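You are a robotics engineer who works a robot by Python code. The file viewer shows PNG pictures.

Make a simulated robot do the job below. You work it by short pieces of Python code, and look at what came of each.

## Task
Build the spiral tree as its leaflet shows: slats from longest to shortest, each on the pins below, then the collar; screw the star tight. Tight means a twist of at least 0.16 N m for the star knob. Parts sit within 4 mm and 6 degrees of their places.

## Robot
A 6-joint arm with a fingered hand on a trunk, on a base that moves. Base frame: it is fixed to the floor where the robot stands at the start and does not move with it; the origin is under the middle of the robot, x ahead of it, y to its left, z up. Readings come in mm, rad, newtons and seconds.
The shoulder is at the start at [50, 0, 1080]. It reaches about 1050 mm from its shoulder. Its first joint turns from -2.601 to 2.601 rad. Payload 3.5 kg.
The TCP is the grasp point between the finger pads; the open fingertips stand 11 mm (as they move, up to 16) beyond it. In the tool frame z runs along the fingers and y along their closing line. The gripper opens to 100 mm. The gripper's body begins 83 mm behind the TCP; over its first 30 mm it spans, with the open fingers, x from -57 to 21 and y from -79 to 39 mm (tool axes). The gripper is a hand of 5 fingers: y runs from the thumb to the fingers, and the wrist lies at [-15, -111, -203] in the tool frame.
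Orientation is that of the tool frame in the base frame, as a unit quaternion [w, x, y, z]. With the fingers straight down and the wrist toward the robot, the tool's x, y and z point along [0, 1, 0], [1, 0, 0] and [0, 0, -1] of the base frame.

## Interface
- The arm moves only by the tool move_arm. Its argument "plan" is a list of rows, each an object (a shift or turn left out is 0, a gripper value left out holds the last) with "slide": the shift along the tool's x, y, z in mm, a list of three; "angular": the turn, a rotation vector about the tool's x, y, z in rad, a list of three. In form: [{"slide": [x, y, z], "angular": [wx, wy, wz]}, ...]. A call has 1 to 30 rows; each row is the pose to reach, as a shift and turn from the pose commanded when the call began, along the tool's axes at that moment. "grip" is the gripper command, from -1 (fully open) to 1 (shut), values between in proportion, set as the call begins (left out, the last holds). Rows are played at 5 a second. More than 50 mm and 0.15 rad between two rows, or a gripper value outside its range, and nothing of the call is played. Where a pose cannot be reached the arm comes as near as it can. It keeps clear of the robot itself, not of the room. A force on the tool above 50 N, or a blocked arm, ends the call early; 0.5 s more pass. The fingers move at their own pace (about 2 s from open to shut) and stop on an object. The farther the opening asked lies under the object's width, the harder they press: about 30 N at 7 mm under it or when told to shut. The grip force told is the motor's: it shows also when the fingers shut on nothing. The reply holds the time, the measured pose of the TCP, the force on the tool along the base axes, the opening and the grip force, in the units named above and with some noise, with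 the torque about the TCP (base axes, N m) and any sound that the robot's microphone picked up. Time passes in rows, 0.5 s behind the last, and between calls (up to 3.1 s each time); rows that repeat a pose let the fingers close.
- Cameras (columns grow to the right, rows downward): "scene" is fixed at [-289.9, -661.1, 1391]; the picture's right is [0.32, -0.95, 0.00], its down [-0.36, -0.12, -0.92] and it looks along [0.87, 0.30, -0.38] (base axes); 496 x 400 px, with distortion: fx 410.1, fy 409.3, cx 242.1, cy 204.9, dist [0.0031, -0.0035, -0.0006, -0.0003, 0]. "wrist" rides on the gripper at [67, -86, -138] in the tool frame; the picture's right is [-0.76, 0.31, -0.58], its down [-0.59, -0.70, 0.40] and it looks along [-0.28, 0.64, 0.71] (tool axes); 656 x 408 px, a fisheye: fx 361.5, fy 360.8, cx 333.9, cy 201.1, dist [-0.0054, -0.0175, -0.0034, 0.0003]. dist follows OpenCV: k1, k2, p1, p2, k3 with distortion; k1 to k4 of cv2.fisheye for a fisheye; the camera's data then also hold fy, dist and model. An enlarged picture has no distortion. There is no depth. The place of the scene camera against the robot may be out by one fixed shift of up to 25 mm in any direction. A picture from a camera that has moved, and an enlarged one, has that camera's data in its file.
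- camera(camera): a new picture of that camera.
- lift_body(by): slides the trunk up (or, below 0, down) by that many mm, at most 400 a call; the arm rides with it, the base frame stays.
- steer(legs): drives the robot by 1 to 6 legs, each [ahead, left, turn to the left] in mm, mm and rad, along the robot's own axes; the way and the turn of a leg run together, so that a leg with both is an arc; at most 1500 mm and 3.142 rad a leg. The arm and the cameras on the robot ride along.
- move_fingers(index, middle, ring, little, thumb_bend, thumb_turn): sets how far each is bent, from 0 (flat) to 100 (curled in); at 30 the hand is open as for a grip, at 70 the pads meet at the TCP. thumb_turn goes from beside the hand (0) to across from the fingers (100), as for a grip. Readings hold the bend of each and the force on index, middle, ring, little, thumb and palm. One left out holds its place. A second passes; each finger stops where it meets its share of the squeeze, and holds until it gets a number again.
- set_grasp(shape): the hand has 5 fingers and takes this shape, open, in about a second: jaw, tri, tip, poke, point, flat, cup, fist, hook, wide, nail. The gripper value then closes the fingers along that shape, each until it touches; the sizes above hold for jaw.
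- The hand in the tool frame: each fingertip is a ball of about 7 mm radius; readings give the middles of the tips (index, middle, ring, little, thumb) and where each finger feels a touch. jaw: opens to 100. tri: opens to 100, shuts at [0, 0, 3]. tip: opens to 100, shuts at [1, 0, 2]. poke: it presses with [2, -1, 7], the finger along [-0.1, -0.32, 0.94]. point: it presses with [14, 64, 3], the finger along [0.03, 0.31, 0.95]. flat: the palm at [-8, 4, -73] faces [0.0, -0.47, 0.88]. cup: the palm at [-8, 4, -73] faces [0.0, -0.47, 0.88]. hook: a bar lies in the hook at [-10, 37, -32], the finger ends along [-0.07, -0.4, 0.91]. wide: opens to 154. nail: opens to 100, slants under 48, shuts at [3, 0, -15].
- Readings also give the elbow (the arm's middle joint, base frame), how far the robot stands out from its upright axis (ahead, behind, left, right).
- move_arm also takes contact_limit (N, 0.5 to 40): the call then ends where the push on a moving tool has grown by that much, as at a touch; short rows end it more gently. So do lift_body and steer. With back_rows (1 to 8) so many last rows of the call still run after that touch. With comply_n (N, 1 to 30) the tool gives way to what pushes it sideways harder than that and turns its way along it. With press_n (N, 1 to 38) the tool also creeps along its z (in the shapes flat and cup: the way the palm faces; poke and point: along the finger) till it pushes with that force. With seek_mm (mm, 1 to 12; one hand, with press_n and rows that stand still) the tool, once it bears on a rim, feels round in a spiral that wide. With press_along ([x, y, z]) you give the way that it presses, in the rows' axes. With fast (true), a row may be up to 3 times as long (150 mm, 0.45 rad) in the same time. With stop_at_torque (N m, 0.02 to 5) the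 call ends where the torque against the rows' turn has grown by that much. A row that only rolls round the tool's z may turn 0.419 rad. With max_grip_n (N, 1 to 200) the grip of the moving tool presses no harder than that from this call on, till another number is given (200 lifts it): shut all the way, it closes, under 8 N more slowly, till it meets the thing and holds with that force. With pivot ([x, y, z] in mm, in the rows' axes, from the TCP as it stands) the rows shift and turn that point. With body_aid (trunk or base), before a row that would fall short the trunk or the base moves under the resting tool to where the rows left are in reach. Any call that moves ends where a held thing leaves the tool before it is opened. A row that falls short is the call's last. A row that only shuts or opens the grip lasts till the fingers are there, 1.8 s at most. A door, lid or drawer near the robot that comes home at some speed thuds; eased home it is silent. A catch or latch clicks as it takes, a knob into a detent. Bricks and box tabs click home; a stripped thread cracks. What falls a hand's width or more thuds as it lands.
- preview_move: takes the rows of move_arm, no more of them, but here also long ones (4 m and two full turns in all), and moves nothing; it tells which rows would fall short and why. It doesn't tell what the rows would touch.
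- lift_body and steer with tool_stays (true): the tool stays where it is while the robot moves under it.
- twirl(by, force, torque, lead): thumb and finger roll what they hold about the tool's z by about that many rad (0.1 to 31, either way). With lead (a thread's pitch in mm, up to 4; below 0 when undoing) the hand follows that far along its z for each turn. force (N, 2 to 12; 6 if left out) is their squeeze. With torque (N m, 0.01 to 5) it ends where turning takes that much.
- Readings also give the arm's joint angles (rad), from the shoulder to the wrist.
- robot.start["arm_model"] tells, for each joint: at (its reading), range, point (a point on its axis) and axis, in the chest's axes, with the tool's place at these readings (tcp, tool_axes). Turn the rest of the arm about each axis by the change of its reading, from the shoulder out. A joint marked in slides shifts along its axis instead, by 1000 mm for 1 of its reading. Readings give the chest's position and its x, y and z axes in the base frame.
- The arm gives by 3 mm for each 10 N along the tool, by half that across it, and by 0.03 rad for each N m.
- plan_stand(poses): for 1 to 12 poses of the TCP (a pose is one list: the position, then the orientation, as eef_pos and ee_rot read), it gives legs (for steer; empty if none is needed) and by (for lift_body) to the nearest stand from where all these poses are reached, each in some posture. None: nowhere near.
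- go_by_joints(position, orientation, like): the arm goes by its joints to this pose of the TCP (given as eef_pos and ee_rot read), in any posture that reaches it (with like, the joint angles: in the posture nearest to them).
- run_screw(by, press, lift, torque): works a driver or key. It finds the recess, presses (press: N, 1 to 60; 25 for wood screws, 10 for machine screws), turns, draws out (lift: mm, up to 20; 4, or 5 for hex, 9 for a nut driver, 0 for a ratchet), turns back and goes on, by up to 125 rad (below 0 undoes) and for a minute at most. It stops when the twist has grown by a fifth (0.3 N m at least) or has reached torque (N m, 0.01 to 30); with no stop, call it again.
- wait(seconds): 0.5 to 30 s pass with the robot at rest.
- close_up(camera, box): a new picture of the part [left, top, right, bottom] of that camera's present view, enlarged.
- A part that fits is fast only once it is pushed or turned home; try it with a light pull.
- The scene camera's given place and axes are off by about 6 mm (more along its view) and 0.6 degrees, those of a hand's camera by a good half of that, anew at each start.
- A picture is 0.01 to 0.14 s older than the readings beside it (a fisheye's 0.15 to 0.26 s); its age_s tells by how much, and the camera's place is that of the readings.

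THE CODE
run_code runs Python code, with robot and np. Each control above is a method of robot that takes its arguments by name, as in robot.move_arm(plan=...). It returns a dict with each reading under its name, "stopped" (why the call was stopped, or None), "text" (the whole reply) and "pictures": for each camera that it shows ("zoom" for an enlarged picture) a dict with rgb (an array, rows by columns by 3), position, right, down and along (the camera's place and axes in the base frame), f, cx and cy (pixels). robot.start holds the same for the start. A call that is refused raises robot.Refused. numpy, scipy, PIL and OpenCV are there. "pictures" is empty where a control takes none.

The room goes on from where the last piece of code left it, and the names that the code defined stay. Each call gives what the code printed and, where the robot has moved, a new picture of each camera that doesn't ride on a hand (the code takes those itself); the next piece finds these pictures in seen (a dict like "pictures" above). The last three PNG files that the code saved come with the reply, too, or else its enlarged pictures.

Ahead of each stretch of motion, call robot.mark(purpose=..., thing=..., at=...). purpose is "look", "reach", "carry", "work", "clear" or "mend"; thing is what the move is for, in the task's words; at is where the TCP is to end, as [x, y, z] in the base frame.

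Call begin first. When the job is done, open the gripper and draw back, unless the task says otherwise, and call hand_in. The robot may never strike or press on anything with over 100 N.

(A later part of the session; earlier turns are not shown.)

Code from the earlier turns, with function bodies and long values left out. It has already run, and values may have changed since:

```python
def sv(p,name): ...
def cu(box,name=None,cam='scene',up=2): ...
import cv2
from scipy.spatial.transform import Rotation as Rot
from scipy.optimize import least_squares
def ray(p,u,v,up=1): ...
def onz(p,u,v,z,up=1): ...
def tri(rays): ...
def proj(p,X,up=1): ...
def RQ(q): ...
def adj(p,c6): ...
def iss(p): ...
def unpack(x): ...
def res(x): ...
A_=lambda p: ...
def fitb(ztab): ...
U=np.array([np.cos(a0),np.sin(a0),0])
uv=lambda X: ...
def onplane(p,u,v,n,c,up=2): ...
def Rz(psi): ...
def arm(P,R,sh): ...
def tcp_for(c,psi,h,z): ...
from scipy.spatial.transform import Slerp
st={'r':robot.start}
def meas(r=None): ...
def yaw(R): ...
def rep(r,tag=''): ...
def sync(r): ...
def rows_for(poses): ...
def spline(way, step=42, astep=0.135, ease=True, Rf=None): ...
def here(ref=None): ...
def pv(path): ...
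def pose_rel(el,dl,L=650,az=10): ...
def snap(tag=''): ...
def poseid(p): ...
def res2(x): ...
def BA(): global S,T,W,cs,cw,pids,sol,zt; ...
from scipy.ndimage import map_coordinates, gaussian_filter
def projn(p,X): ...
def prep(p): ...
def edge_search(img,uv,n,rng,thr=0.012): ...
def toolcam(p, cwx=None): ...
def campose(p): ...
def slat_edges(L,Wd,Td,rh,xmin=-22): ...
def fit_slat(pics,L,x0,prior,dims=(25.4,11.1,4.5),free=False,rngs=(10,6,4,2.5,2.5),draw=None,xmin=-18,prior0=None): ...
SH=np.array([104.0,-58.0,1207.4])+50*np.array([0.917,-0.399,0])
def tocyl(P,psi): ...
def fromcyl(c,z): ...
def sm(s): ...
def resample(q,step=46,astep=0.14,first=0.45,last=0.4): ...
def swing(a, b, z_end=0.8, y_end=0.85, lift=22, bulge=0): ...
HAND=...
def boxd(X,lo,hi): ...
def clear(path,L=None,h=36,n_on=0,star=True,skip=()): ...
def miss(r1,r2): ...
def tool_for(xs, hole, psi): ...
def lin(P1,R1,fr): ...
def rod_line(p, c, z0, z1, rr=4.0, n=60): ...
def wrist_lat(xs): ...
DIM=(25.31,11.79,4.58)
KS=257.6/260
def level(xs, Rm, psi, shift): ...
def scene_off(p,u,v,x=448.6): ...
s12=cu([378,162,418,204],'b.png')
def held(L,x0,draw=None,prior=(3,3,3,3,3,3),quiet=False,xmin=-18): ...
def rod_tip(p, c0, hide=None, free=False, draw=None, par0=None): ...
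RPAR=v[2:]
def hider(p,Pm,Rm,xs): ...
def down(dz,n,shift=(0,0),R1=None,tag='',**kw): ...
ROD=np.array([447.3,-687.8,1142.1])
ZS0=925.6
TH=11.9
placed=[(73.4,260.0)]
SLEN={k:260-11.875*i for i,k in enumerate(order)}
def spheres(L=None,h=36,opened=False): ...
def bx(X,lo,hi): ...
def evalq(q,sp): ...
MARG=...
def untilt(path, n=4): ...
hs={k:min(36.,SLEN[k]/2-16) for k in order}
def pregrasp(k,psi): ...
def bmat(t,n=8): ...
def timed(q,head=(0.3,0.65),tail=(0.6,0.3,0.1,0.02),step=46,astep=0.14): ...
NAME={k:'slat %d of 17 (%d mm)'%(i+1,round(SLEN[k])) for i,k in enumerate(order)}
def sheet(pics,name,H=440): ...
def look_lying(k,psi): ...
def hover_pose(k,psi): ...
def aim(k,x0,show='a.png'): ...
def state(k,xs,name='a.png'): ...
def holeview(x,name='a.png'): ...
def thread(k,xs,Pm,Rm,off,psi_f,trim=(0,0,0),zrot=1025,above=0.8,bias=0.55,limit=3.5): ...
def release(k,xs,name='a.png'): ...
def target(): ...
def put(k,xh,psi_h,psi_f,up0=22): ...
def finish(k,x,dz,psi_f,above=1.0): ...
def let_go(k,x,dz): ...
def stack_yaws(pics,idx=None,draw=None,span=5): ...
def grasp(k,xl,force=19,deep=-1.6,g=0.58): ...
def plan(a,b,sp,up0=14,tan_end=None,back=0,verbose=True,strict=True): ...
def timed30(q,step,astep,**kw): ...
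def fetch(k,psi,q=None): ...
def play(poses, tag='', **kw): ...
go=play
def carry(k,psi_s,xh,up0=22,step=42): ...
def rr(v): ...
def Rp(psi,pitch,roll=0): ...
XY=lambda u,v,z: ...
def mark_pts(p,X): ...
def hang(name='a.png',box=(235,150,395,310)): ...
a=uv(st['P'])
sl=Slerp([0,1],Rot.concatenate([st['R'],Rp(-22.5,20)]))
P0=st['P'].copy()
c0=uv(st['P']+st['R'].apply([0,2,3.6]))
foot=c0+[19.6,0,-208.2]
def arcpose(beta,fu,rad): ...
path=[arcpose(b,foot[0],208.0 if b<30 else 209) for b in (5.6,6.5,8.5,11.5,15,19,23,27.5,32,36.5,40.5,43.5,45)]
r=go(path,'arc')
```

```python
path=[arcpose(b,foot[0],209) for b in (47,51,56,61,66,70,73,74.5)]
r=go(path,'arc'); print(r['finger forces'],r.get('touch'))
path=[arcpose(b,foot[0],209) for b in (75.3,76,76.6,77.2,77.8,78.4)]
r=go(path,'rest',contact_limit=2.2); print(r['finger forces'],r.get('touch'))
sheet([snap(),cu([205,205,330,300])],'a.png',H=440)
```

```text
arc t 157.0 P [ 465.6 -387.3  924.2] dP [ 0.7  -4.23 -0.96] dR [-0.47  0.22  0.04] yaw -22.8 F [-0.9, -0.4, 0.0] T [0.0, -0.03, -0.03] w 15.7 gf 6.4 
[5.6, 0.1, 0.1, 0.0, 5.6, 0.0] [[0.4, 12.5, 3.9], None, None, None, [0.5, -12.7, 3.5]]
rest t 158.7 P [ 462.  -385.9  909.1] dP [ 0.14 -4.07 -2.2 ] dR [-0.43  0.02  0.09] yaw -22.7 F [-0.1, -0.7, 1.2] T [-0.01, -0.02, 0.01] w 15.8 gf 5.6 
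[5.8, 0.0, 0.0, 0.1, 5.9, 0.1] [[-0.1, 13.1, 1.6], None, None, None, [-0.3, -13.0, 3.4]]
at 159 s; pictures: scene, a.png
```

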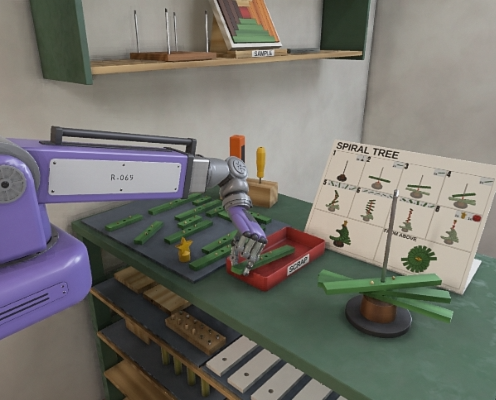

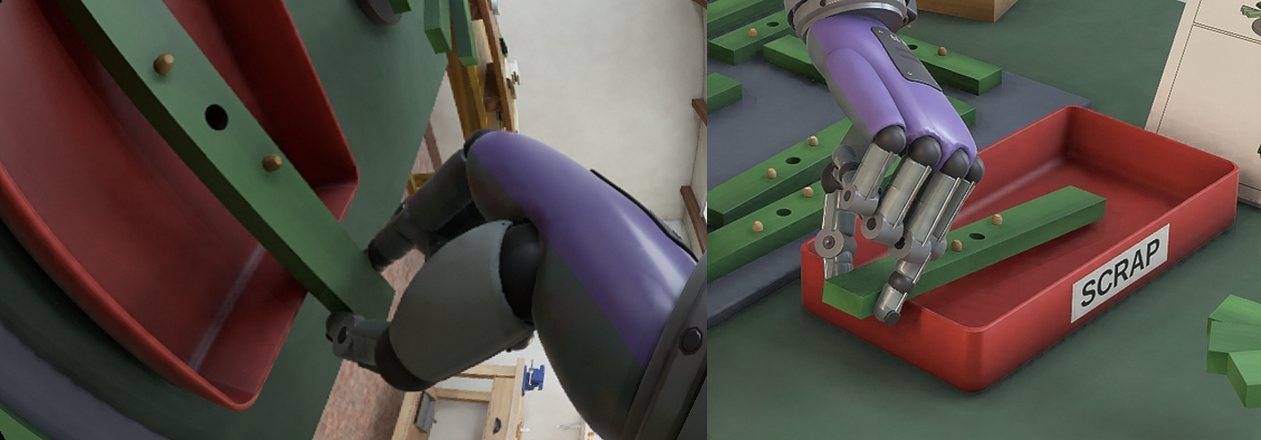

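```python
P0=st['P'].copy()
r=go([(P0+[0,0,z],st['R']) for z in (1.5,3,4)],'ease')
r=go([(st['P'],st['R'])],'open',grip=0.2)
P0=st['P'].copy(); sl=Slerp([0,1],Rot.concatenate([st['R'],Rp(-22.5,-11.3)]))
r=go([(P0+U*du+[0,0,z],sl(f)) for du,z,f in [(0,6,0),(1,20,0.05),(10,38,0.2),(28,52,0.45),(48,58,0.75),(62,59,0.95),(66,59,1)]],'rise')
r=rep(robot.set_grasp(shape='tri'))
pw=cu([30,40,400,380],cam='wrist'); s1=cu([205,205,330,300]); sv(pw,'a.png'); sv(s1,'b.png')
```

```text
ease t 159.5 P [ 461.7 -384.9  914.4] dP [-0.16 -3.07 -0.9 ] dR [-0.57  0.05  0.01] yaw -22.8 F [-0.8, -0.1, -0.9] T [-0.03, -0.02, 0.0] w 15.8 gf 6.0 
open t 161.4 P [ 461.7 -384.9  914.3] dP [-0.16 -3.07 -1.  ] dR [-0.43  0.02  0.09] yaw -22.7 F [1.2, 0.3, 0.8] T [0.01, -0.04, -0.02] w 38.2 gf 0.0 
rise t 163.2 P [ 523.5 -410.2  973.2] dP [ 0.53 -3.44 -1.1 ] dR [-0.26 -0.01  0.04] yaw -22.5 F [0.7, 0.5, 0.2] T [0.01, -0.03, 0.01] w 38.0 gf 0.1 
 t 164.1 P [ 523.5 -410.1  973.1] dP [ 0.53 -3.34 -1.2 ] dR [-0.26 -0.01  0.04] yaw -22.5 F [-0.3, 0.6, -1.1] T [0.04, -0.03, 0.02] w 97.9 gf 0.0
at 164 s; pictures: scene, a.png, b.png
```

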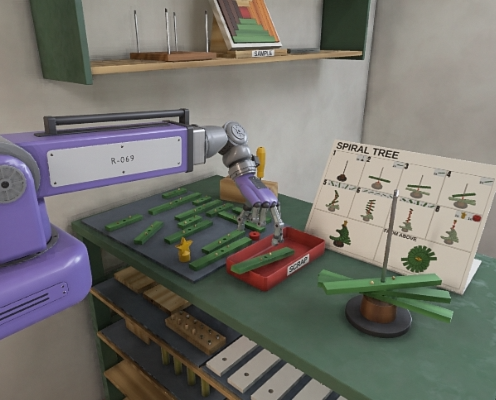

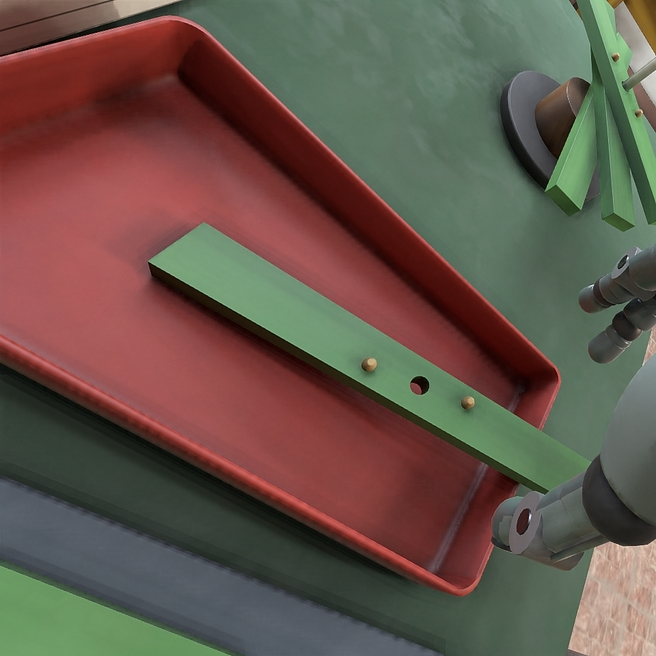

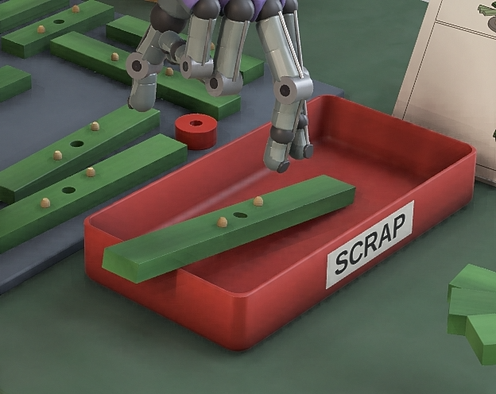

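```python
H,e=tri([ray(A_(s1),241,215),ray(A_(pw),419,385)]); print(H,e,uv(H))
Pm,Rm=campose(pw); R0=Rp(-22.5,-11); x0=np.r_[Rm.inv().apply(H-Pm),np.degrees((Rm.inv()*R0).as_rotvec())]; pz=cu([130,170,340,380],cam='wrist')
xl,q=fit_slat([toolcam(pz),toolcam(pw)],SLEN['B']*KS,x0,[3,3,2,4,4,4],dims=DIM,xmin=-35); print(x0,xl,q)
R1=st['R']*Rot.from_rotvec(np.radians(xl[3:6])); P1=st['P']+st['R'].apply(xl[:3])-R1.apply([35.5,-0.6,-1.8]); top=P1-R1.apply([0,0,22]); print(uv(P1),arm(P1,R1,SH))
r=go(lin(top,R1,[0.12,0.32,0.55,0.75,0.89,0.96,0.99,1]),'pre',grip=0.24)
xl,Pm,Rm=held(SLEN['B'],[35.5,-0.6,20.2,0,0,0]); sheet([snap()],'a.png',H=408)
```

```text
[ 551.49 -419.31  899.89] [np.float64(0.3883395673772759), np.float64(0.38833956737724346)] [ 669.04 -179.85  899.89]
[42.37 -2.25 67.05  0.31  0.32  0.01] [ 42.58  -2.56  65.27   0.14  -0.59  -0.79  25.31  11.79   4.58 222.3 ] {0: (132, 1.0), 1: (122, 1.0), 2: (121, 0.99), 3: (14, 1.0), 4: (96, 0.98)}
[ 631.77 -177.5   907.5 ] (np.float64(502.1743966003888), np.float64(86.65710759143289), np.float64(-11.207078504959613))
pre t 166.2 P [ 521.2 -408.2  928. ] dP [-0.84 -3.36 -1.03] dR [-0.29 -0.09 -0.26] yaw -22.0 F [-0.2, 0.0, -0.2] T [0.0, -0.01, 0.02] w 37.4 gf 0.0 
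held [35.73 -0.59 21.36 -0.13 -0.05 -0.28] [(107, 1.0), (99, 1.0), (98, 1.0), (14, 1.0), (96, 0.85)] hole [ 552.85 -418.94  901.21] tilt [  0.04 -11.77] yaw -21.6
at 166 s; pictures: scene, a.png
```

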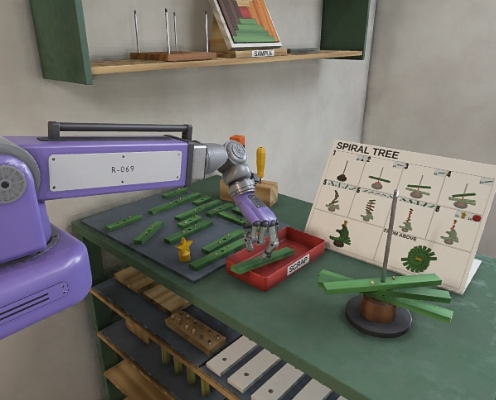

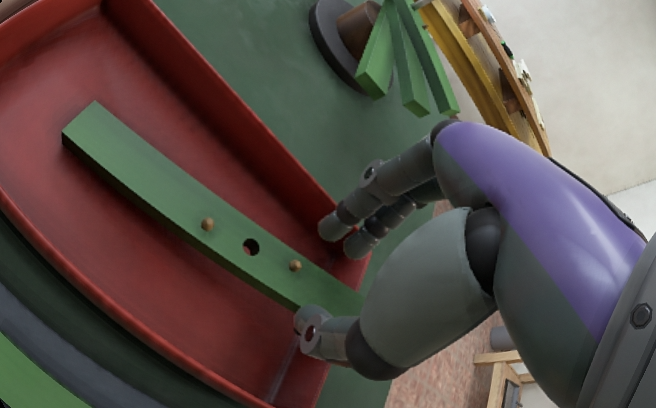

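```python
k='B'; sync(st['r'])
d=st['R'].apply([0,0,22.8]); r=go([(st['P']+d*f,st['R']) for f in (0.25,0.58,0.82,0.94,1)],'down')
r=go([(st['P'],st['R'])],'grip',grip=1,max_grip_n=18); print(r['finger forces'],r.get('touch'))
robot.mark(purpose='carry',thing=NAME[k],at=[422.,-662.,961.3])
P0=st['P'].copy(); sl=Slerp([0,1],Rot.concatenate([st['R'],Rz(-22)]))
r=go([(P0+U*du+[0,0,z],sl(f)) for du,z,f in [(0,0,0),(0,1,0),(1,5,0.05),(5,13,0.2),(13,23,0.42),(24,33,0.66),(35,41,0.87),(42,45,0.98),(44,46,1)]],'lift'); print(r['finger forces'],r.get('touch'))
xh,Pm,Rm=held(SLEN[k],[35.7,-0.6,0,0,-2,0]); print('depth',r['touch'][4][2]-(xh[2]+xh[0]*np.radians(xh[4])))
sheet([snap()],'a.png',H=408)
```

```text
down t 167.6 P [ 517.7 -406.2  905.2] dP [ 0.78  0.24 -0.47] dR [0. 0. 0.] yaw -22.0 F [0.4, -0.5, 0.8] T [-0.01, -0.01, -0.02] w 37.5 gf 0.0 
grip t 169.2 P [ 517.7 -406.2  905.3] dP [ 0.78  0.24 -0.37] dR [0. 0. 0.] yaw -22.0 F [0.3, -1.3, 0.4] T [-0.01, 0.03, 0.01] w 20.6 gf 18.2 
[8.9, 7.3, 0.1, 0.0, 16.2, 0.0] [[8.9, 11.6, 2.8], [-9.0, 12.2, 3.4], None, None, [0.3, -14.0, 2.0]]
lift t 171.4 P [ 559.1 -422.9  952.3] dP [1.44 0.17 0.63] dR [ 0.09  0.45 -0.04] yaw -22.0 F [0.0, -0.5, -0.3] T [0.04, 0.01, 0.0] w 19.8 gf 18.4 
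[9.1, 7.6, 0.0, 0.1, 16.6, 0.0] [[7.6, 11.9, 3.9], [-8.8, 11.8, 3.0], None, None, [0.0, -14.3, 3.4]]
held [36.12 -1.18 -0.15  0.69 -2.21 -0.34] [(99, 1.0), (100, 1.0), (99, 1.0), (14, 1.0), (96, 0.76)] hole [ 594.32 -434.56  951.26] tilt [ 0.58 -2.66] yaw -21.6
depth 4.9457867608492085
at 171 s; pictures: scene, a.png
```

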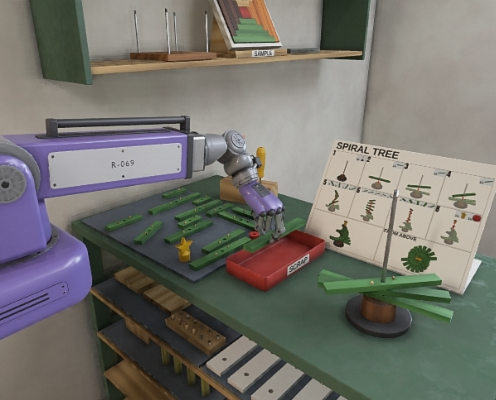

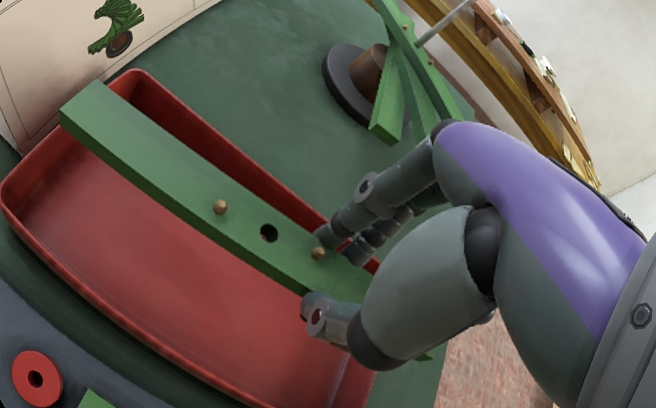

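```python
def carry(k,psi_s,xh,up0=22,step=42,q=None):
    psi_h=psi_s+xh[5]*0.7
    a=here(); b=[*(np.r_[ROD[:2],0]-Rz(psi_h).apply([xh[0],xh[1],0]))[:2],1187.5,psi_h]
    if q is None: q=plan(a,b,spheres(SLEN[k],hs[k]+0.5),up0=up0)
    path=untilt(timed(q,step=step,astep=0.085,head=(0.12,0.35,0.7),tail=(0.66,0.36,0.14,0.03)))
    robot.mark(purpose='carry',thing=NAME[k],at=[b[0],b[1],ZS0+TH*len(placed)])
    r=go(path,'carry %d'%len(path)); print(r['finger forces'],r.get('touch'))
    if r['stopped']: raise Exception(r['stopped'])
    return r
placed[:]=[(74.0,260.),(95.0,placed[1][1]),(116.4,placed[2][1])]
r=carry(k,-44.5,xh,up0=3); xs,Pm,Rm,off,q=aim(k,xh)
```

```text
plan cost 501 len 493 {'rod': 20, 'leaf': 43, 'tray': 32, 'in': 14, 'pitch': 17}  
carry 15 t 174.7 P [ 423.4 -664.8 1187.4] dP [ 2.59 -1.59 -0.1 ] dR [-0.02  0.26  0.33] yaw -44.4 F [-0.9, -0.4, -0.8] T [0.0, 0.04, -0.01] w 19.8 gf 18.2 
[9.2, 7.5, 0.0, 0.0, 16.5, 0.0] [[7.9, 12.1, 3.7], [-9.0, 11.6, 2.8], None, None, [-0.3, -13.8, 3.8]]
held [36.26 -1.01  0.58  0.83 -2.73 -0.34] [(99, 1.0), (100, 1.0), (99, 1.0), (14, 1.0), (93, 0.69)] hole [ 451.32 -689.33 1187.53] tilt [ 0.63 -2.93] yaw -44.1
rod [ 447.62 -688.9 ] [(12, 9), (14, 13), (6, 5), (40, 35)] dz -0.4 hole-rod [ 3.7  -0.43 45.01]
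at 175 s; pictures: scene, a.png
```

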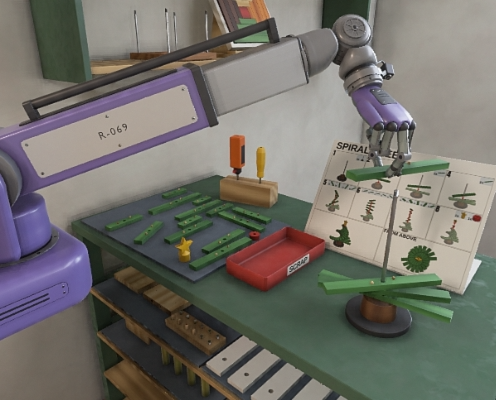

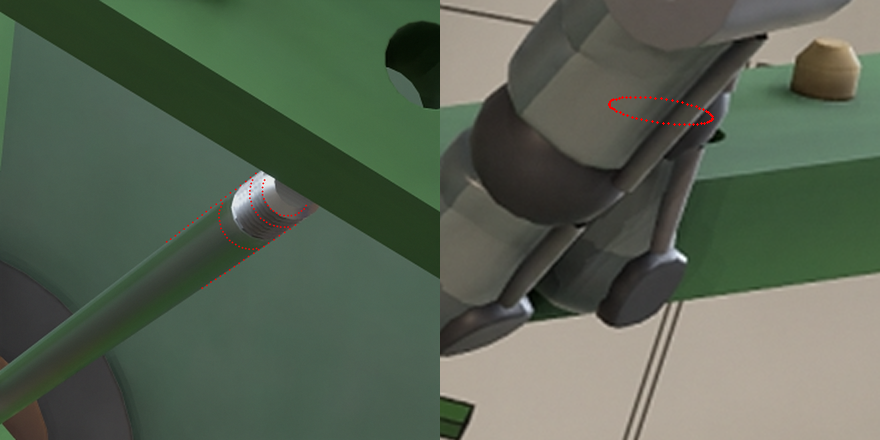

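```python
def rod_tip2(p,c0,hide,draw=None):
    # across the view: the rod's sides; along it: the step from shank to thread and the tip's rings
    c0=np.array(c0,float); v,lat,wd,n=rod_line(p,c0,c0[2]-42,c0[2]-14,rr=3.85,n=40); lat3=np.r_[lat,0]; s0=v[0]+v[1]*(c0[2]-28-1142)/100; c1=c0+lat3*s0
    hv=np.array([lat[1],-lat[0],0]); raw=np.log(np.asarray(p['rgb']).astype(float)+12); rd,rr,zc,zr=RPAR
    def samp(X): u=projn(p,X); return np.stack([map_coordinates(raw[...,ch],u.T[::-1],order=1,mode='nearest') for ch in range(3)],1)
    ss=np.arange(-6,6.01,0.05); A=np.linspace(-1.15,1.15,24); ring=-np.cos(A)[:,None]*hv+np.sin(A)[:,None]*lat3; Af=np.linspace(0,2*np.pi,48,endpoint=False); full=np.cos(Af)[:,None]*hv+np.sin(Af)[:,None]*lat3; sc=[]
    for s in ss:
        c=c1+hv*s; f=lambda dzs: np.mean([samp(c+ring*rr-[0,0,zr+dz]) for dz in dzs],0)
        s1=np.sqrt(np.linalg.norm(f(np.arange(-2.6,-0.05,0.25))-f(np.arange(0.35,2.9,0.25)),axis=1)).mean()
        X=c+full*rd; vis=~hide(c+full*(rd+0.4)); g=np.sqrt(np.linalg.norm(samp(c+full*(rd-0.2))-samp(c+full*(rd+0.2)),axis=1)); s2=np.where(vis,g,0.3).mean()
        sc.append((s1,s2))
    sc=np.array(sc); tot=gaussian_filter(sc[:,0]+sc[:,1],1); i=tot.argmax(); c=c1+hv*ss[i]
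    if draw is not None:
        im=np.asarray(p['rgb']).astype('uint8').copy(); X=np.vstack([c+ring*rr-[0,0,zr],c+full*rd,[c+lat3*sg*rr-[0,0,z] for sg in(-1,1) for z in range(14,40,2)]]); X=X[~hide(X)]
        for a,b in projn(p,X): cv2.circle(im,(int(round(a)),int(round(b))),1,(255,0,0),-1)
        cc=projn(p,c-[0,0,5])[0].astype(int); draw.append(im[max(0,cc[1]-150):cc[1]+150,max(0,cc[0]-150):cc[0]+150])
    return c,(round(ss[sc[:,0].argmax()],2),round(ss[sc[:,1].argmax()],2),round(ss[i],2),round(float(sc[i,0]),2),round(float(sc[i,1]),2))
TIPS=scene_off(s12,465,522,448.6)
def scene_fit(L,Rs,off,Pm,Rm,Hc,draw=None):
    # shift of the held slat across the scene camera's view, against the rod's tip
    C=TIPS+off; E=[];Tg=[]; o=A_(sc0)['position']; ol=Rs.inv().apply(o-C); sy=np.sign(ol[1]); sx=np.sign(ol[0]); hw=12.75; T_=11.9
    for x in np.arange(-L/2+1,L/2,max(1.5,L/110)):
        E+=[[x,-sy*hw,0],[x,sy*hw,T_],[x,sy*hw,0]]; Tg+=[[1,0,0]]*3
    for y in np.linspace(-11,11,14): E+=[[-sx*L/2,y,0],[sx*L/2,y,T_],[sx*L/2,y,0]]; Tg+=[[0,1,0]]*3
    for z in np.linspace(1,11,12): E+=[[-sx*L/2,sy*hw,z],[sx*L/2,-sy*hw,z],[sx*L/2,sy*hw,z]]; Tg+=[[0,0,1]]*3
    for a in np.linspace(0,2*np.pi,24,endpoint=False): E.append([4.6*np.cos(a),4.6*np.sin(a),0]); Tg.append([-np.sin(a),np.cos(a),0])
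    ep=np.cross([0,0,1.],ol/np.linalg.norm(ol)); ep/=np.linalg.norm(ep)
    for s in (-1,1):
        for z in np.linspace(-0.5,-2.5,6):
            for t in (-1,1): E.append(np.array([24.5*s,-4.3*s,z])+ep*2.95*t); Tg.append([0,0,1])
    X=C+Rs.apply(np.array(E,float)); Tg=Rs.apply(np.array(Tg,float))
    Sp=Pm+Rm.apply(HAND[:,:3])+(C-Hc); dv=o-X; dv/=np.linalg.norm(dv,axis=1)[:,None]; rel=Sp[None]-X[:,None]; al=(rel*dv[:,None]).sum(2)
    vis=~((al>-6)&(np.linalg.norm(rel-al[...,None]*dv[:,None],axis=2)<HAND[None,:,3]+5)).any(1); X=X[vis]; Tg=Tg[vis]
    u=projn(A_(sc0),np.vstack([X,TIPS])); lo=u.min(0)-9; hi=u.max(0)+9; ps=cu([int(lo[0]),int(lo[1]),int(min(496,hi[0])),int(hi[1])]); p=A_(ps); img=prep(ps)
    w=(C-o)/np.linalg.norm(C-o); e1=np.cross([0,0,1.],w); e1/=np.linalg.norm(e1); e2=np.cross(w,e1)
    u=projn(p,X); tg=projn(p,X+0.1*Tg)-u; tg/=np.linalg.norm(tg,axis=1)[:,None]; n=np.stack([-tg[:,1],tg[:,0]],1); J=np.stack([((projn(p,X+e)-u)*n).sum(1) for e in (e1,e2)],1)
    ts=np.arange(-22,22.01,0.25); pts=u[:,None]+ts[None,:,None]*n[:,None]; pr=np.stack([map_coordinates(img[...,ch],[pts[...,1],pts[...,0]],order=1,mode='nearest') for ch in range(3)],-1)
    g=np.zeros(pr.shape[:2]); g[:,3:-3]=np.sqrt(np.minimum(np.linalg.norm(pr[:,6:]-pr[:,:-6],axis=2),0.6)); best=(-1,)
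    for a in np.arange(-3.5,3.51,0.1):
        for b in np.arange(-3.5,3.51,0.1):
            i=np.clip(((J@[a,b]+22)/0.25).round().astype(int),0,len(ts)-1); s=g[np.arange(len(i)),i].sum()
            if s>best[0]: best=(s,a,b)
    v=np.array(best[1:]); u2=projn(p,X+v[0]*e1+v[1]*e2); d,ok=edge_search(img,u2,n,2.0,thr=0.03)
    so=least_squares(lambda t:(J@t-d)[ok]/0.35,[0,0],loss='cauchy'); v=v+so.x; good=ok&(np.abs(J@so.x-d)<0.7)
    if draw is not None:
        im=cv2.resize(np.asarray(ps['rgb']).astype('uint8'),None,fx=2,fy=2,interpolation=cv2.INTER_CUBIC)
        for a,b in (projn(p,X+v[0]*e1+v[1]*e2)+0.5)*2-0.5: cv2.circle(im,(int(round(a)),int(round(b))),1,(255,0,0),-1)
        draw.append(im)
    return v,e1,e2,(int(good.sum()),len(X)),J[good].T@J[good]/np.mean(np.linalg.norm(projn(p,X+e1)-u,axis=1))**2
sc0=robot.camera(camera='scene')['pictures']['scene']; sc0={**sc0,'model':'pin'}; sc=sc0
def aim(k,x0,show='a.png'):
    xs,Pm,Rm=held(SLEN[k],x0,xmin=max(-18,14-hs[k])); dz=(st['r']['eef_pos'][2]-Pm[2])/2; Rs=Rm*Rot.from_rotvec(np.radians(xs[3:6])); Hc=Pm+Rm.apply(xs[:3]); dr=[]
    c=projn(A_(snap()),[ROD[0],ROD[1],ROD[2]-10])[0]; p=A_(cu([int(c[0]-42),int(c[1]-42),int(c[0]+43),int(c[1]+43)],cam='wrist'))
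    tip,q=rod_tip2(p,[ROD[0],ROD[1],ROD[2]-dz],hider(p,Pm,Rm,xs),dr); off=Hc-tip; w=(tip-p['position'])/np.linalg.norm(tip-p['position'])
    v,e1,e2,n,I=scene_fit(SLEN[k],Rs,off,Pm,Rm,Hc,dr)
    # unknown correction d: wrist ray (0.2 mm across), height reading (0.9 mm), scene (0.3 mm)
    Wm=(np.eye(3)-np.outer(w,w))/0.25**2+np.outer(w,w)/1.0**2; E=np.array([e1,e2]); Cs=np.linalg.inv(I+1e-3*np.eye(2))*0.6**2+np.eye(2)*0.25**2; Ws=E.T@np.linalg.inv(Cs)@E
    d=np.linalg.solve(Wm+Ws,E.T@np.linalg.inv(Cs)@v)
    print('tip',tip[:2],q,'wrist off',off,'scene shift',v,n,'left',v-E@d,'=> off',off+d); sheet(dr,show,H=400)
    ok=np.abs(v-E@d).max()<0.8 and np.abs(off+d)[:2].max()<6 and n[0]>60
    return xs,Pm,Rm,off+d,ok
xs,Pm,Rm,off,ok=aim(k,xs)
```

```text
held [36.26 -1.01  0.57  0.83 -2.74 -0.33] [(99, 1.0), (100, 1.0), (99, 1.0), (14, 1.0), (93, 0.71)] hole [ 451.33 -689.33 1187.54] tilt [ 0.63 -2.94] yaw -44.1
tip [ 445.9  -689.39] (np.float64(1.85), np.float64(-4.45), np.float64(1.9), 0.74, 0.37) wrist off [ 5.42  0.06 45.02] scene shift [-1.43 -2.32] (120, 319) left [-0.55 -0.06] => off [ 4.42 -0.77 42.94]
at 175 s; pictures: a.png
```

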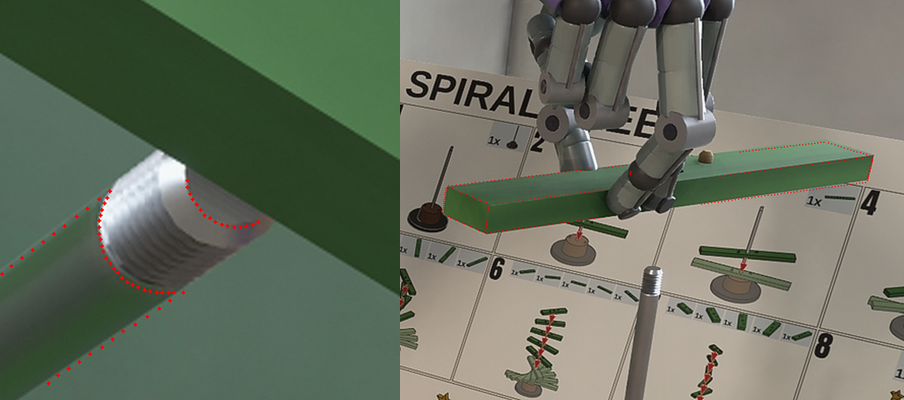

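```python
def thread(k,xs,Pm,Rm,off,psi_f,trim=(0,0,0),zrot=1025,bias=0.5,limit=3.8):
    off=np.array(off,float)+trim; Rs=Rm*Rot.from_rotvec(np.radians(xs[3:6])); psi_h=yaw(Rs); psi_h+=360*round((psi_f-psi_h)/360)
    if abs(psi_f-psi_h)<4: psi_h=psi_f
    mid=off+Rs.apply([0,0,6]); Pt,Rt=level(xs,Rm,psi_h,np.array([-mid[0],-mid[1],0]))
    zh=ROD[2]+mid[2]+6; seat=ZS0+TH*len(placed); piv=Rt.apply(xs[:3]+[0,0,6]); zc=ROD[2]+11.8; ex=Rz(psi_h).apply([1,0,0])
    depth=st['r']['touch'][4][2]-(xs[2]+xs[0]*np.radians(xs[4])); above=float(np.clip(depth-2.9,0.6,2.0))
    nom=73.1+20*len(placed)-0.3; nom+=180*round((psi_f-nom)/180); tw=float(np.clip(nom-psi_f,-3.5,2))
    def at(z,f=0,b=0,t=0):
        D=Rot.from_euler('z',(psi_f-psi_h)*f+t,degrees=True); return (Pt+piv-D.apply(piv)+[0,0,z-zh]-ex*b,D*Rt)
    P0=st['P'].copy(); sl=Slerp([0,1],Rot.concatenate([st['R'],Rt]))
    if zh>zc+14: rows=[(P0+(Pt-P0)*0.6+[0,0,-4],sl(0.6)),at(zh-9,0,bias),at(zc+4,0,bias),at(zc+1,0,bias),at(zc-1.5,0,bias),at(zc-4.5,0,bias),at(zc-9,0,bias*0.5)]; z0=zc-9
    else: rows=[at(zh-3),at(zh-7)]; z0=zh-7
    zend=seat+9
    if psi_h!=psi_f:
        zr=min(z0-1,max(min(zrot,seat+9+abs(psi_f-psi_h)*2.5),zend+8)); n=int(np.ceil((z0-zr)/40)); rows+=[at(z) for z in np.linspace(z0,zr,n+1)[1:]]
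        n=int(np.ceil(abs(psi_f-psi_h)/4)); rows+=[at(zr+(zend+2-zr)*f,f) for f in np.arange(1,n+1)/n]
    elif z0>zend:
        n=int(np.ceil((z0-zend)/40)); rows+=[at(z) for z in np.linspace(z0,zend,n+1)[1:]]
    rows+=[at(seat+z,1) for z in (6,3.4,above)]
    if abs(tw)>0.7: rows+=[at(seat+above,1,0,tw*f) for f in (0.5,1)]
    print('above %.1f twist %.1f'%(above,tw))
    return go(rows,'thread',contact_limit=limit)
r=thread(k,xs,Pm,Rm,off,-44.5,trim=(0,-0.2,0))
x,dz,tl,ya=state(k,xs)
```

```text
above 2.0 twist -2.7
thread t 185.1 P [ 420.2 -662.   963.3] dP [ 2.4  -1.15 -0.59] dR [-0.02  0.19  0.3 ] yaw -47.5 F [-0.7, 0.1, -0.9] T [0.01, -0.01, 0.0] w 19.0 gf 17.8 
held [36.55 -2.29  0.65  1.06 -3.16 -1.82] [(93, 0.92), (99, 1.0), (98, 1.0), (14, 1.0), (80, 0.88)] hole [ 446.74 -687.09  964.87] tilt [ 0.19 -0.37] yaw -45.8
over seat 3.3
at 185 s; pictures: scene, a.png
```

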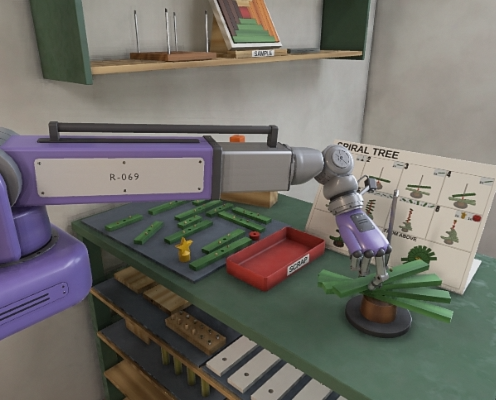

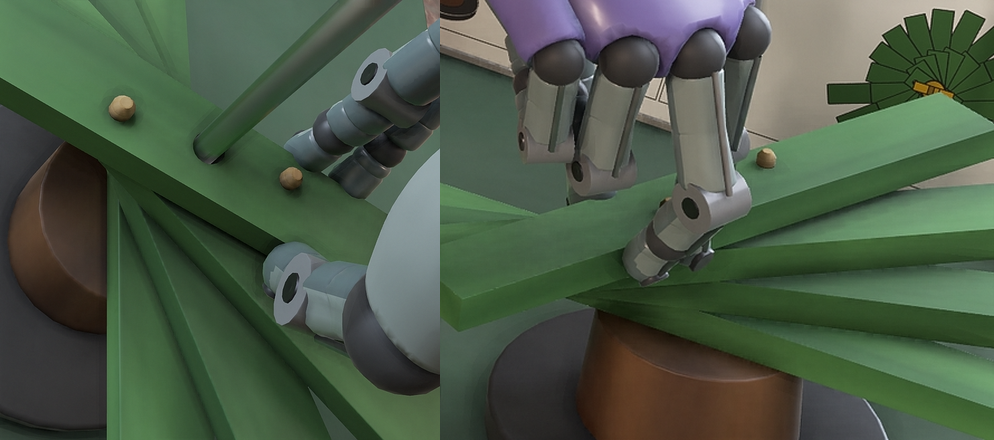

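```python
def nudge(x,dz,dyaw):
    piv=st['R'].apply(x[:3]); P0=st['P'].copy(); R0=st['R']; rows=[]
    for fz,f in [(0.8,0),(1,0.5),(1,1)]:
        D=Rot.from_euler('z',dyaw*f,degrees=True); rows.append((P0+piv-D.apply(piv)+[0,0,-dz*fz],D*R0))
    return go(rows,'nudge',contact_limit=4)
def tree_check(draw=None):
    ya,dev=stack_yaws([A_(cu([310,200,460,345]))],draw=draw,span=4); print('stack dev',dev.round(1)); return ya,dev
nudge(x,1.6,-1.8); let_go(k,x,1.7); ya,dev=tree_check()
```

```text
nudge t 186.0 P [ 420.8 -662.1  961.4] dP [ 2.19 -2.06 -0.89] dR [0.09 0.36 0.56] yaw -49.1 F [-1.6, -0.6, -0.5] T [-0.02, -0.01, -0.03] w 18.8 gf 17.6 
open t 187.7 P [ 420.8 -662.1  961.5] dP [ 2.19 -2.06 -0.79] dR [0.1  0.36 0.46] yaw -49.2 F [-0.4, 0.4, 0.2] T [-0.03, 0.02, -0.02] w 36.4 gf 0.1 
held [36.39 -2.26  1.77  0.71 -3.21 -2.08] [(97, 0.9), (99, 1.0), (97, 0.97), (14, 1.0), (79, 0.89)] hole [ 448.09 -687.92  962.44] tilt [-0.2  -0.48] yaw -47.0
over seat 0.6
SEATED B yaw -47.0 nominal -46.9
stack dev [1.1 2.3 1.3 0.1]
at 188 s; pictures: scene, a.png
```

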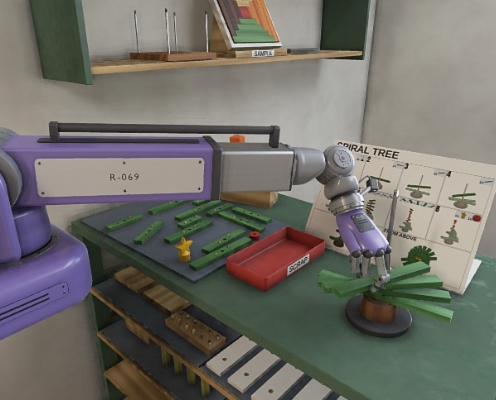

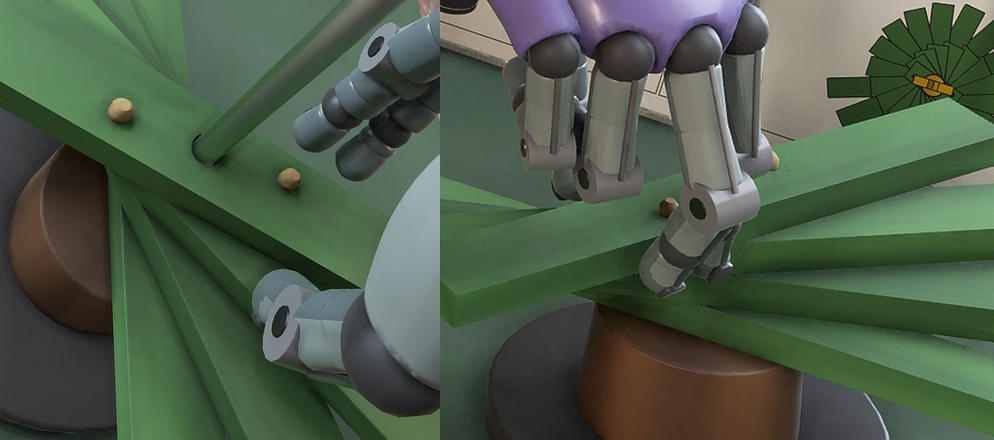

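```python
ZS0=925.5; TH=12.0
placed[:]=[(a,L) for a,(b,L) in zip(ya,placed)]
MARG['wall']=45
import inspect
LOW=[0.0]
_evalq=evalq
def grasp(k,xl,force=18,deep=-1.5):
    R1=st['R']*Rot.from_rotvec(np.radians(xl[3:6])); P1=st['P']+st['R'].apply(xl[:3])-R1.apply([hs[k]+0.3,-0.6,deep])
    P0=st['P'].copy(); sl=Slerp([0,1],Rot.concatenate([st['R'],R1]))
    rows=[(np.r_[P0[:2]+(P1-P0)[:2]*fh,P0[2]+(P1-P0)[2]*fz],sl(fh)) for fh,fz in [(0.8,0.25),(1,0.58),(1,0.82),(1,0.94),(1,1)]]
    r=play(rows,'down')
    if r['stopped'] or r['ft_force'][2]>12: raise Exception('down')
    r=play([(st['P'],st['R'])],'grip',grip=1,max_grip_n=force); print(r['finger forces'],r.get('touch'))
    xh,Pm,Rm=held(SLEN[k],[hs[k]+0.5,-1.5,-0.7,0,0,0],xmin=max(-18,14-hs[k]))
    t=r.get('touch'); depth=t[4][2]-(xh[2]+xh[0]*np.radians(xh[4])); print('thumb depth %.1f'%depth)
    if depth<2.0 or xh[2]>0.3 or r['width']<15: sheet([cu([170,150,400,380],cam='wrist')],'a.png'); raise Exception('shallow')
    return xh
def resync():
    r=st['r']; d=np.array(r['eef_pos'])-st['P']
    if np.linalg.norm(d)>2: st['P']=st['P']+d*0.8
resync()
k='G'; xl=fetch(k,157.8); xh=grasp(k,xl); sheet([snap()],'a.png',H=408)
```

```text
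plan cost 1723 len 1682 {'rod': 16, 'driver': 39, 'mat': 6, 'tree': 5, 'in': 12, 'pitch': 30, 'cam': 20}  
reach t 191.8 P [ 698.7 -340.5 1004.4] dP [-0.08  2.78 -0.23] dR [-0.1   0.21  0.35] yaw 50.7 F [0.2, 0.6, -0.8] T [0.0, 0.01, -0.01] w 36.4 gf 0.1 
reach t 195.7 P [877.7 -32.5 905.4] dP [-2.18  3.16 -0.6 ] dR [-0.07  0.25  0.05] yaw 157.9 F [-0.6, 0.4, 0.7] T [0.03, 0.03, 0.0] w 36.4 gf 0.0 
lying [34.98 -4.08 21.24 -0.38 -0.16  0.27] vs [35.03 -2.63 24.19] [(104, 1.0), (94, 1.0), (94, 1.0), (12, 0.92), (96, 0.73)]
Traceback (most recent call last):
  File "code86", line 22, in <module>
    k='G'; xl=fetch(k,157.8); xh=grasp(k,xl); sheet([snap()],'a.png',H=408)
              ~~~~~^^^^^^^^^
  File "code64", line 13, in fetch
    if not(len(q)==5 and q[4][0]>60 and q[4][1]>0.75 and q[0][1]>0.7): sheet([pw,snap()],'a.png'); raise Exception('fit')
                                                                                                   ^^^^^^^^^^^^^^^^^^^^^^
Exception: fit
at 196 s; pictures: scene, a.png
```

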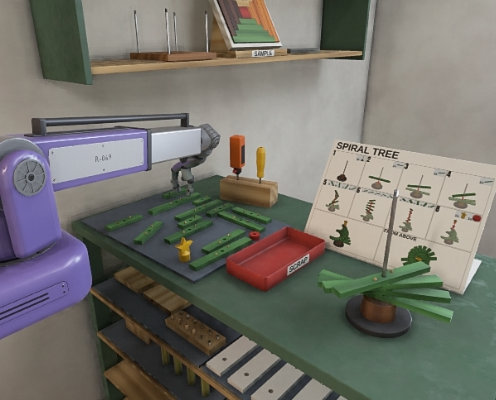

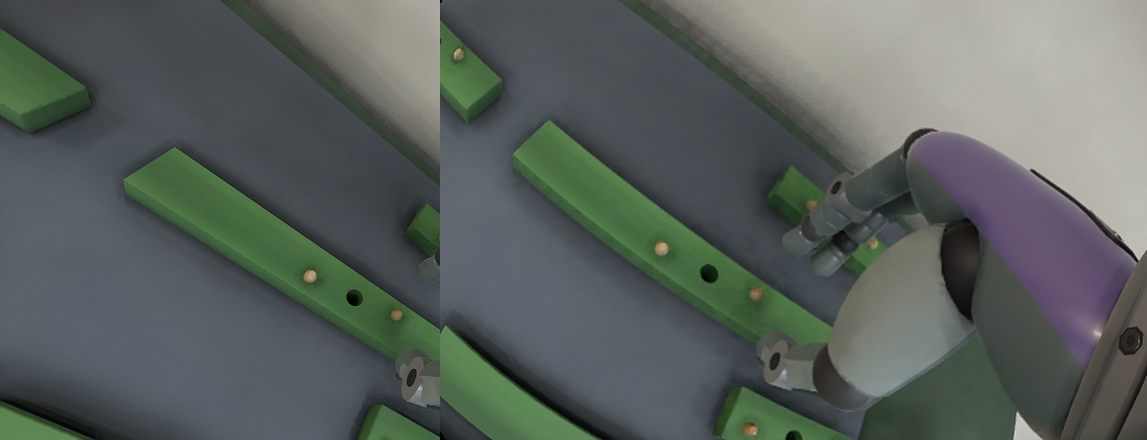

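```python
def fetch(k,psi,q=None):
    resync()
    if q is None: q=plan(here(),pregrasp(k,psi),spheres(),up0=14,back=3,tan_end=[0,0,1,0])
    path=timed30(q,46,0.135,tail=(0.6,0.28,0.07)); kw={}
    if len(path)>30:
        for f in np.arange(1.03,1.5,0.03):
            path=timed(q,step=49*f,astep=0.148*f,head=(0.25,0.55),tail=(0.55,0.25,0.06)); kw={'fast':True}
            if len(path)<=30: break
    path=untilt(path); robot.mark(purpose='reach',thing=NAME[k],at=[*path[-1][0][:2],881.])
    r=go(path,'reach',grip=0.24,**kw)
    if r['stopped'] or np.linalg.norm(np.array(r['eef_pos'])-st['P'])>8: raise Exception('reach')
    xl,q,pw=look_lying(k,psi)
    if not(len(q)==5 and q[4][0]>60 and q[4][1]>0.6 and q[0][1]>0.7): sheet([pw,snap()],'a.png'); raise Exception('fit')
    return xl
k='G'; xl=np.array([34.98,-4.08,21.24,-0.38,-0.16,0.27]); xh=grasp(k,xl); resync()
def depth_now(k,x0):
    x,Pm,Rm=held(SLEN[k],x0,xmin=max(-18,14-hs[k])); t=st['r']['touch']; d=t[4][2]-(x[2]+x[0]*np.radians(x[4])); print('depth %.1f'%d,st['r']['finger forces']); return x,d
def carry2(k,psi_s,xh,zmid=945):
    # long turns: most of the turn low over the mat, then up to the rod
    a=here(); psi_h=psi_s+xh[5]*0.7; b=[*(np.r_[ROD[:2],0]-Rz(psi_h).apply([xh[0],xh[1],0]))[:2],1187.5,psi_h]
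    pm=(a[3]+psi_h)/2-5; m=fromcyl([515,-22,pm],zmid); sp=spheres(SLEN[k],hs[k]+0.5)
    q1=plan(a,m,sp,up0=22); p1=untilt(timed(q1,step=42,astep=0.085,head=(0.12,0.35,0.7),tail=(0.6,0.25)))
    robot.mark(purpose='carry',thing=NAME[k],at=[b[0],b[1],ZS0+TH*len(placed)])
    r=go(p1,'carry %d'%len(p1))
    if r['stopped']: raise Exception(r['stopped'])
    x,d=depth_now(k,xh+[0,0,1,0,-2,0])
    if d<2.0 or r['grip_force']<15: raise Exception('hold')
    return x
xh2=carry2(k,-26.9,xh); sheet([snap()],'a.png',H=408)
```

```text
down t 197.0 P [878.2 -38.1 883.4] dP [-1.53  1.43  0.04] dR [-0.11  0.02  0.46] yaw 158.0 F [0.1, -0.1, -0.1] T [0.03, -0.06, -0.05] w 36.4 gf 0.0 
grip t 198.1 P [878.2 -38.  883.9] dP [-1.53  1.53  0.54] dR [-0.11  0.02  0.46] yaw 158.0 F [0.3, 0.5, 0.4] T [0.0, 0.03, 0.01] w 21.6 gf 15.8 
[0.6, 1.2, 0.1, 0.1, 1.9, 0.0] [[9.1, 8.1, 4.6], [-7.5, 8.5, 4.0], None, None, [-0.2, -17.3, 2.6]]
held [36.2  -3.88 -0.13 -0.19  0.37  0.49] [(96, 1.0), (97, 1.0), (96, 0.99), (12, 1.0), (95, 0.77)] hole [842.55 -28.25 883.36] tilt [-0.5   0.23] yaw 157.6
thumb depth 2.5
plan cost 802 len 770 {'driver': 40, 'tray': 23, 'mat': 6, 'in': 34, 'pitch': 41, 'cam': 19}  
carry 25 t 204.1 P [ 730.3 -311.6  944.2] dP [-1.03  0.9  -0.8 ] dR [0.18 0.37 0.34] yaw 60.8 F [0.1, -0.8, 0.3] T [0.03, 0.0, 0.02] w 15.8 gf 18.0 
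held [35.53 -6.04  0.65 -2.3  -0.43 -1.87] [(99, 1.0), (96, 1.0), (95, 1.0), (7, 0.57), (95, 0.84)] hole [ 743.15 -277.67  943.84] tilt [-1.83 -0.5 ] yaw 62.7
depth 2.4 [10.7, 7.1, 0.1, 0.0, 17.3, 0.0]
at 204 s; pictures: scene, a.png
```

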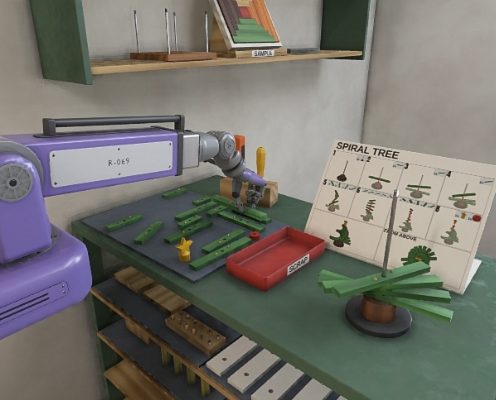

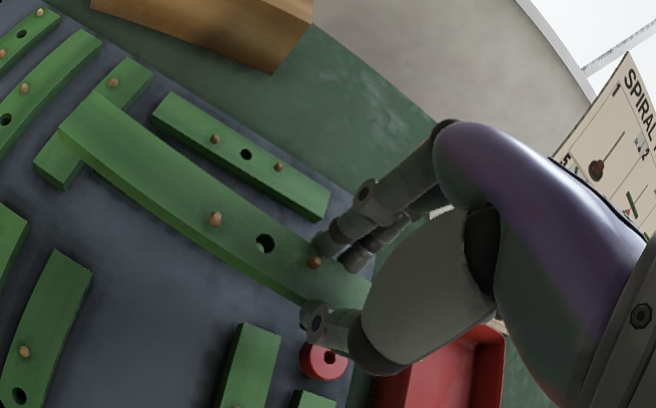

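```python
lane=XY(688,42,0); psi=-22.2; hp=psi+xh2[5]
b=[*(lane-Rz(hp).apply([xh2[0],xh2[1],0]))[:2],906,hp]
robot.mark(purpose='mend',thing=NAME[k],at=[b[0],b[1],882.])
q1=plan(here(),b,spheres(SLEN[k],hs[k]+0.5),up0=1,tan_end=[0,0,1,0]); p1=untilt(timed(q1,step=40,astep=0.08,head=(0.2,0.6),tail=(0.6,0.25,0.06)))
r=go(p1,'carry %d'%len(p1))
if r['stopped']: raise Exception(r['stopped'])
x,d=depth_now(k,xh2); sheet([snap()],'a.png',H=408)
```

```text
plan cost 694 len 639 {'tray': 24, 'mat': 6, 'star': 11, 'in': 13, 'pitch': 20}  
carry 25 t 207.2 P [ 694.1 -256.3  951.5] dP [ 76.14 -44.2   45.5 ] dR [-0.12  0.02 45.85] yaw 21.8 F [1.0, 0.2, -0.5] T [-0.03, 0.04, -0.03] w 0.0 gf 4.4 STOP stopped in row 14: the held thing left the tool; the commanded pose is now the measured one
Traceback (most recent call last):
  File "code88", line 6, in <module>
    if r['stopped']: raise Exception(r['stopped'])
                     ^^^^^^^^^^^^^^^^^^^^^^^^^^^^^
Exception: stopped in row 14: the held thing left the tool; the commanded pose is now the measured one
at 207 s; pictures: scene
```

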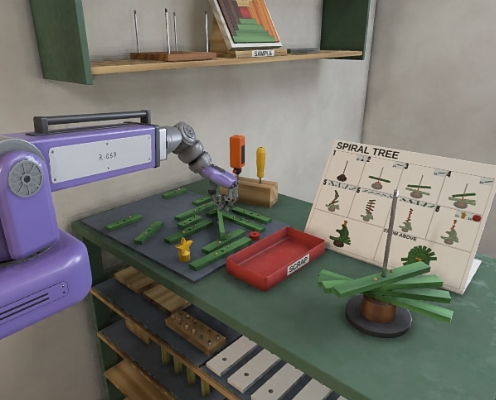

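```python
print(st['r']['fingertips'],st['r']['bend'])
r=go([(st['P'],st['R'])],'open',grip=0.2)
sa=cu([165,190,275,280],'b.png'); wz=cu([30,40,400,380],cam='wrist'); sv(wz,'a.png')
```

```text
[[8.4, 4.2, 1.0], [-7.9, 3.9, 3.7], [-23.9, -16.6, -41.2], [-33.2, -15.8, -49.0], [-0.3, -9.4, 2.8]] [71.0, 71.0, 94.0, 96.0, 70.0, 100.0]
open t 208.4 P [ 694.1 -256.   951.5] dP [0.  0.3 0. ] dR [-0.11 -0.02  0.  ] yaw 21.8 F [0.2, -0.3, -0.2] T [0.0, 0.01, -0.04] w 39.7 gf 0.0
at 208 s; pictures: scene, b.png, a.png
```

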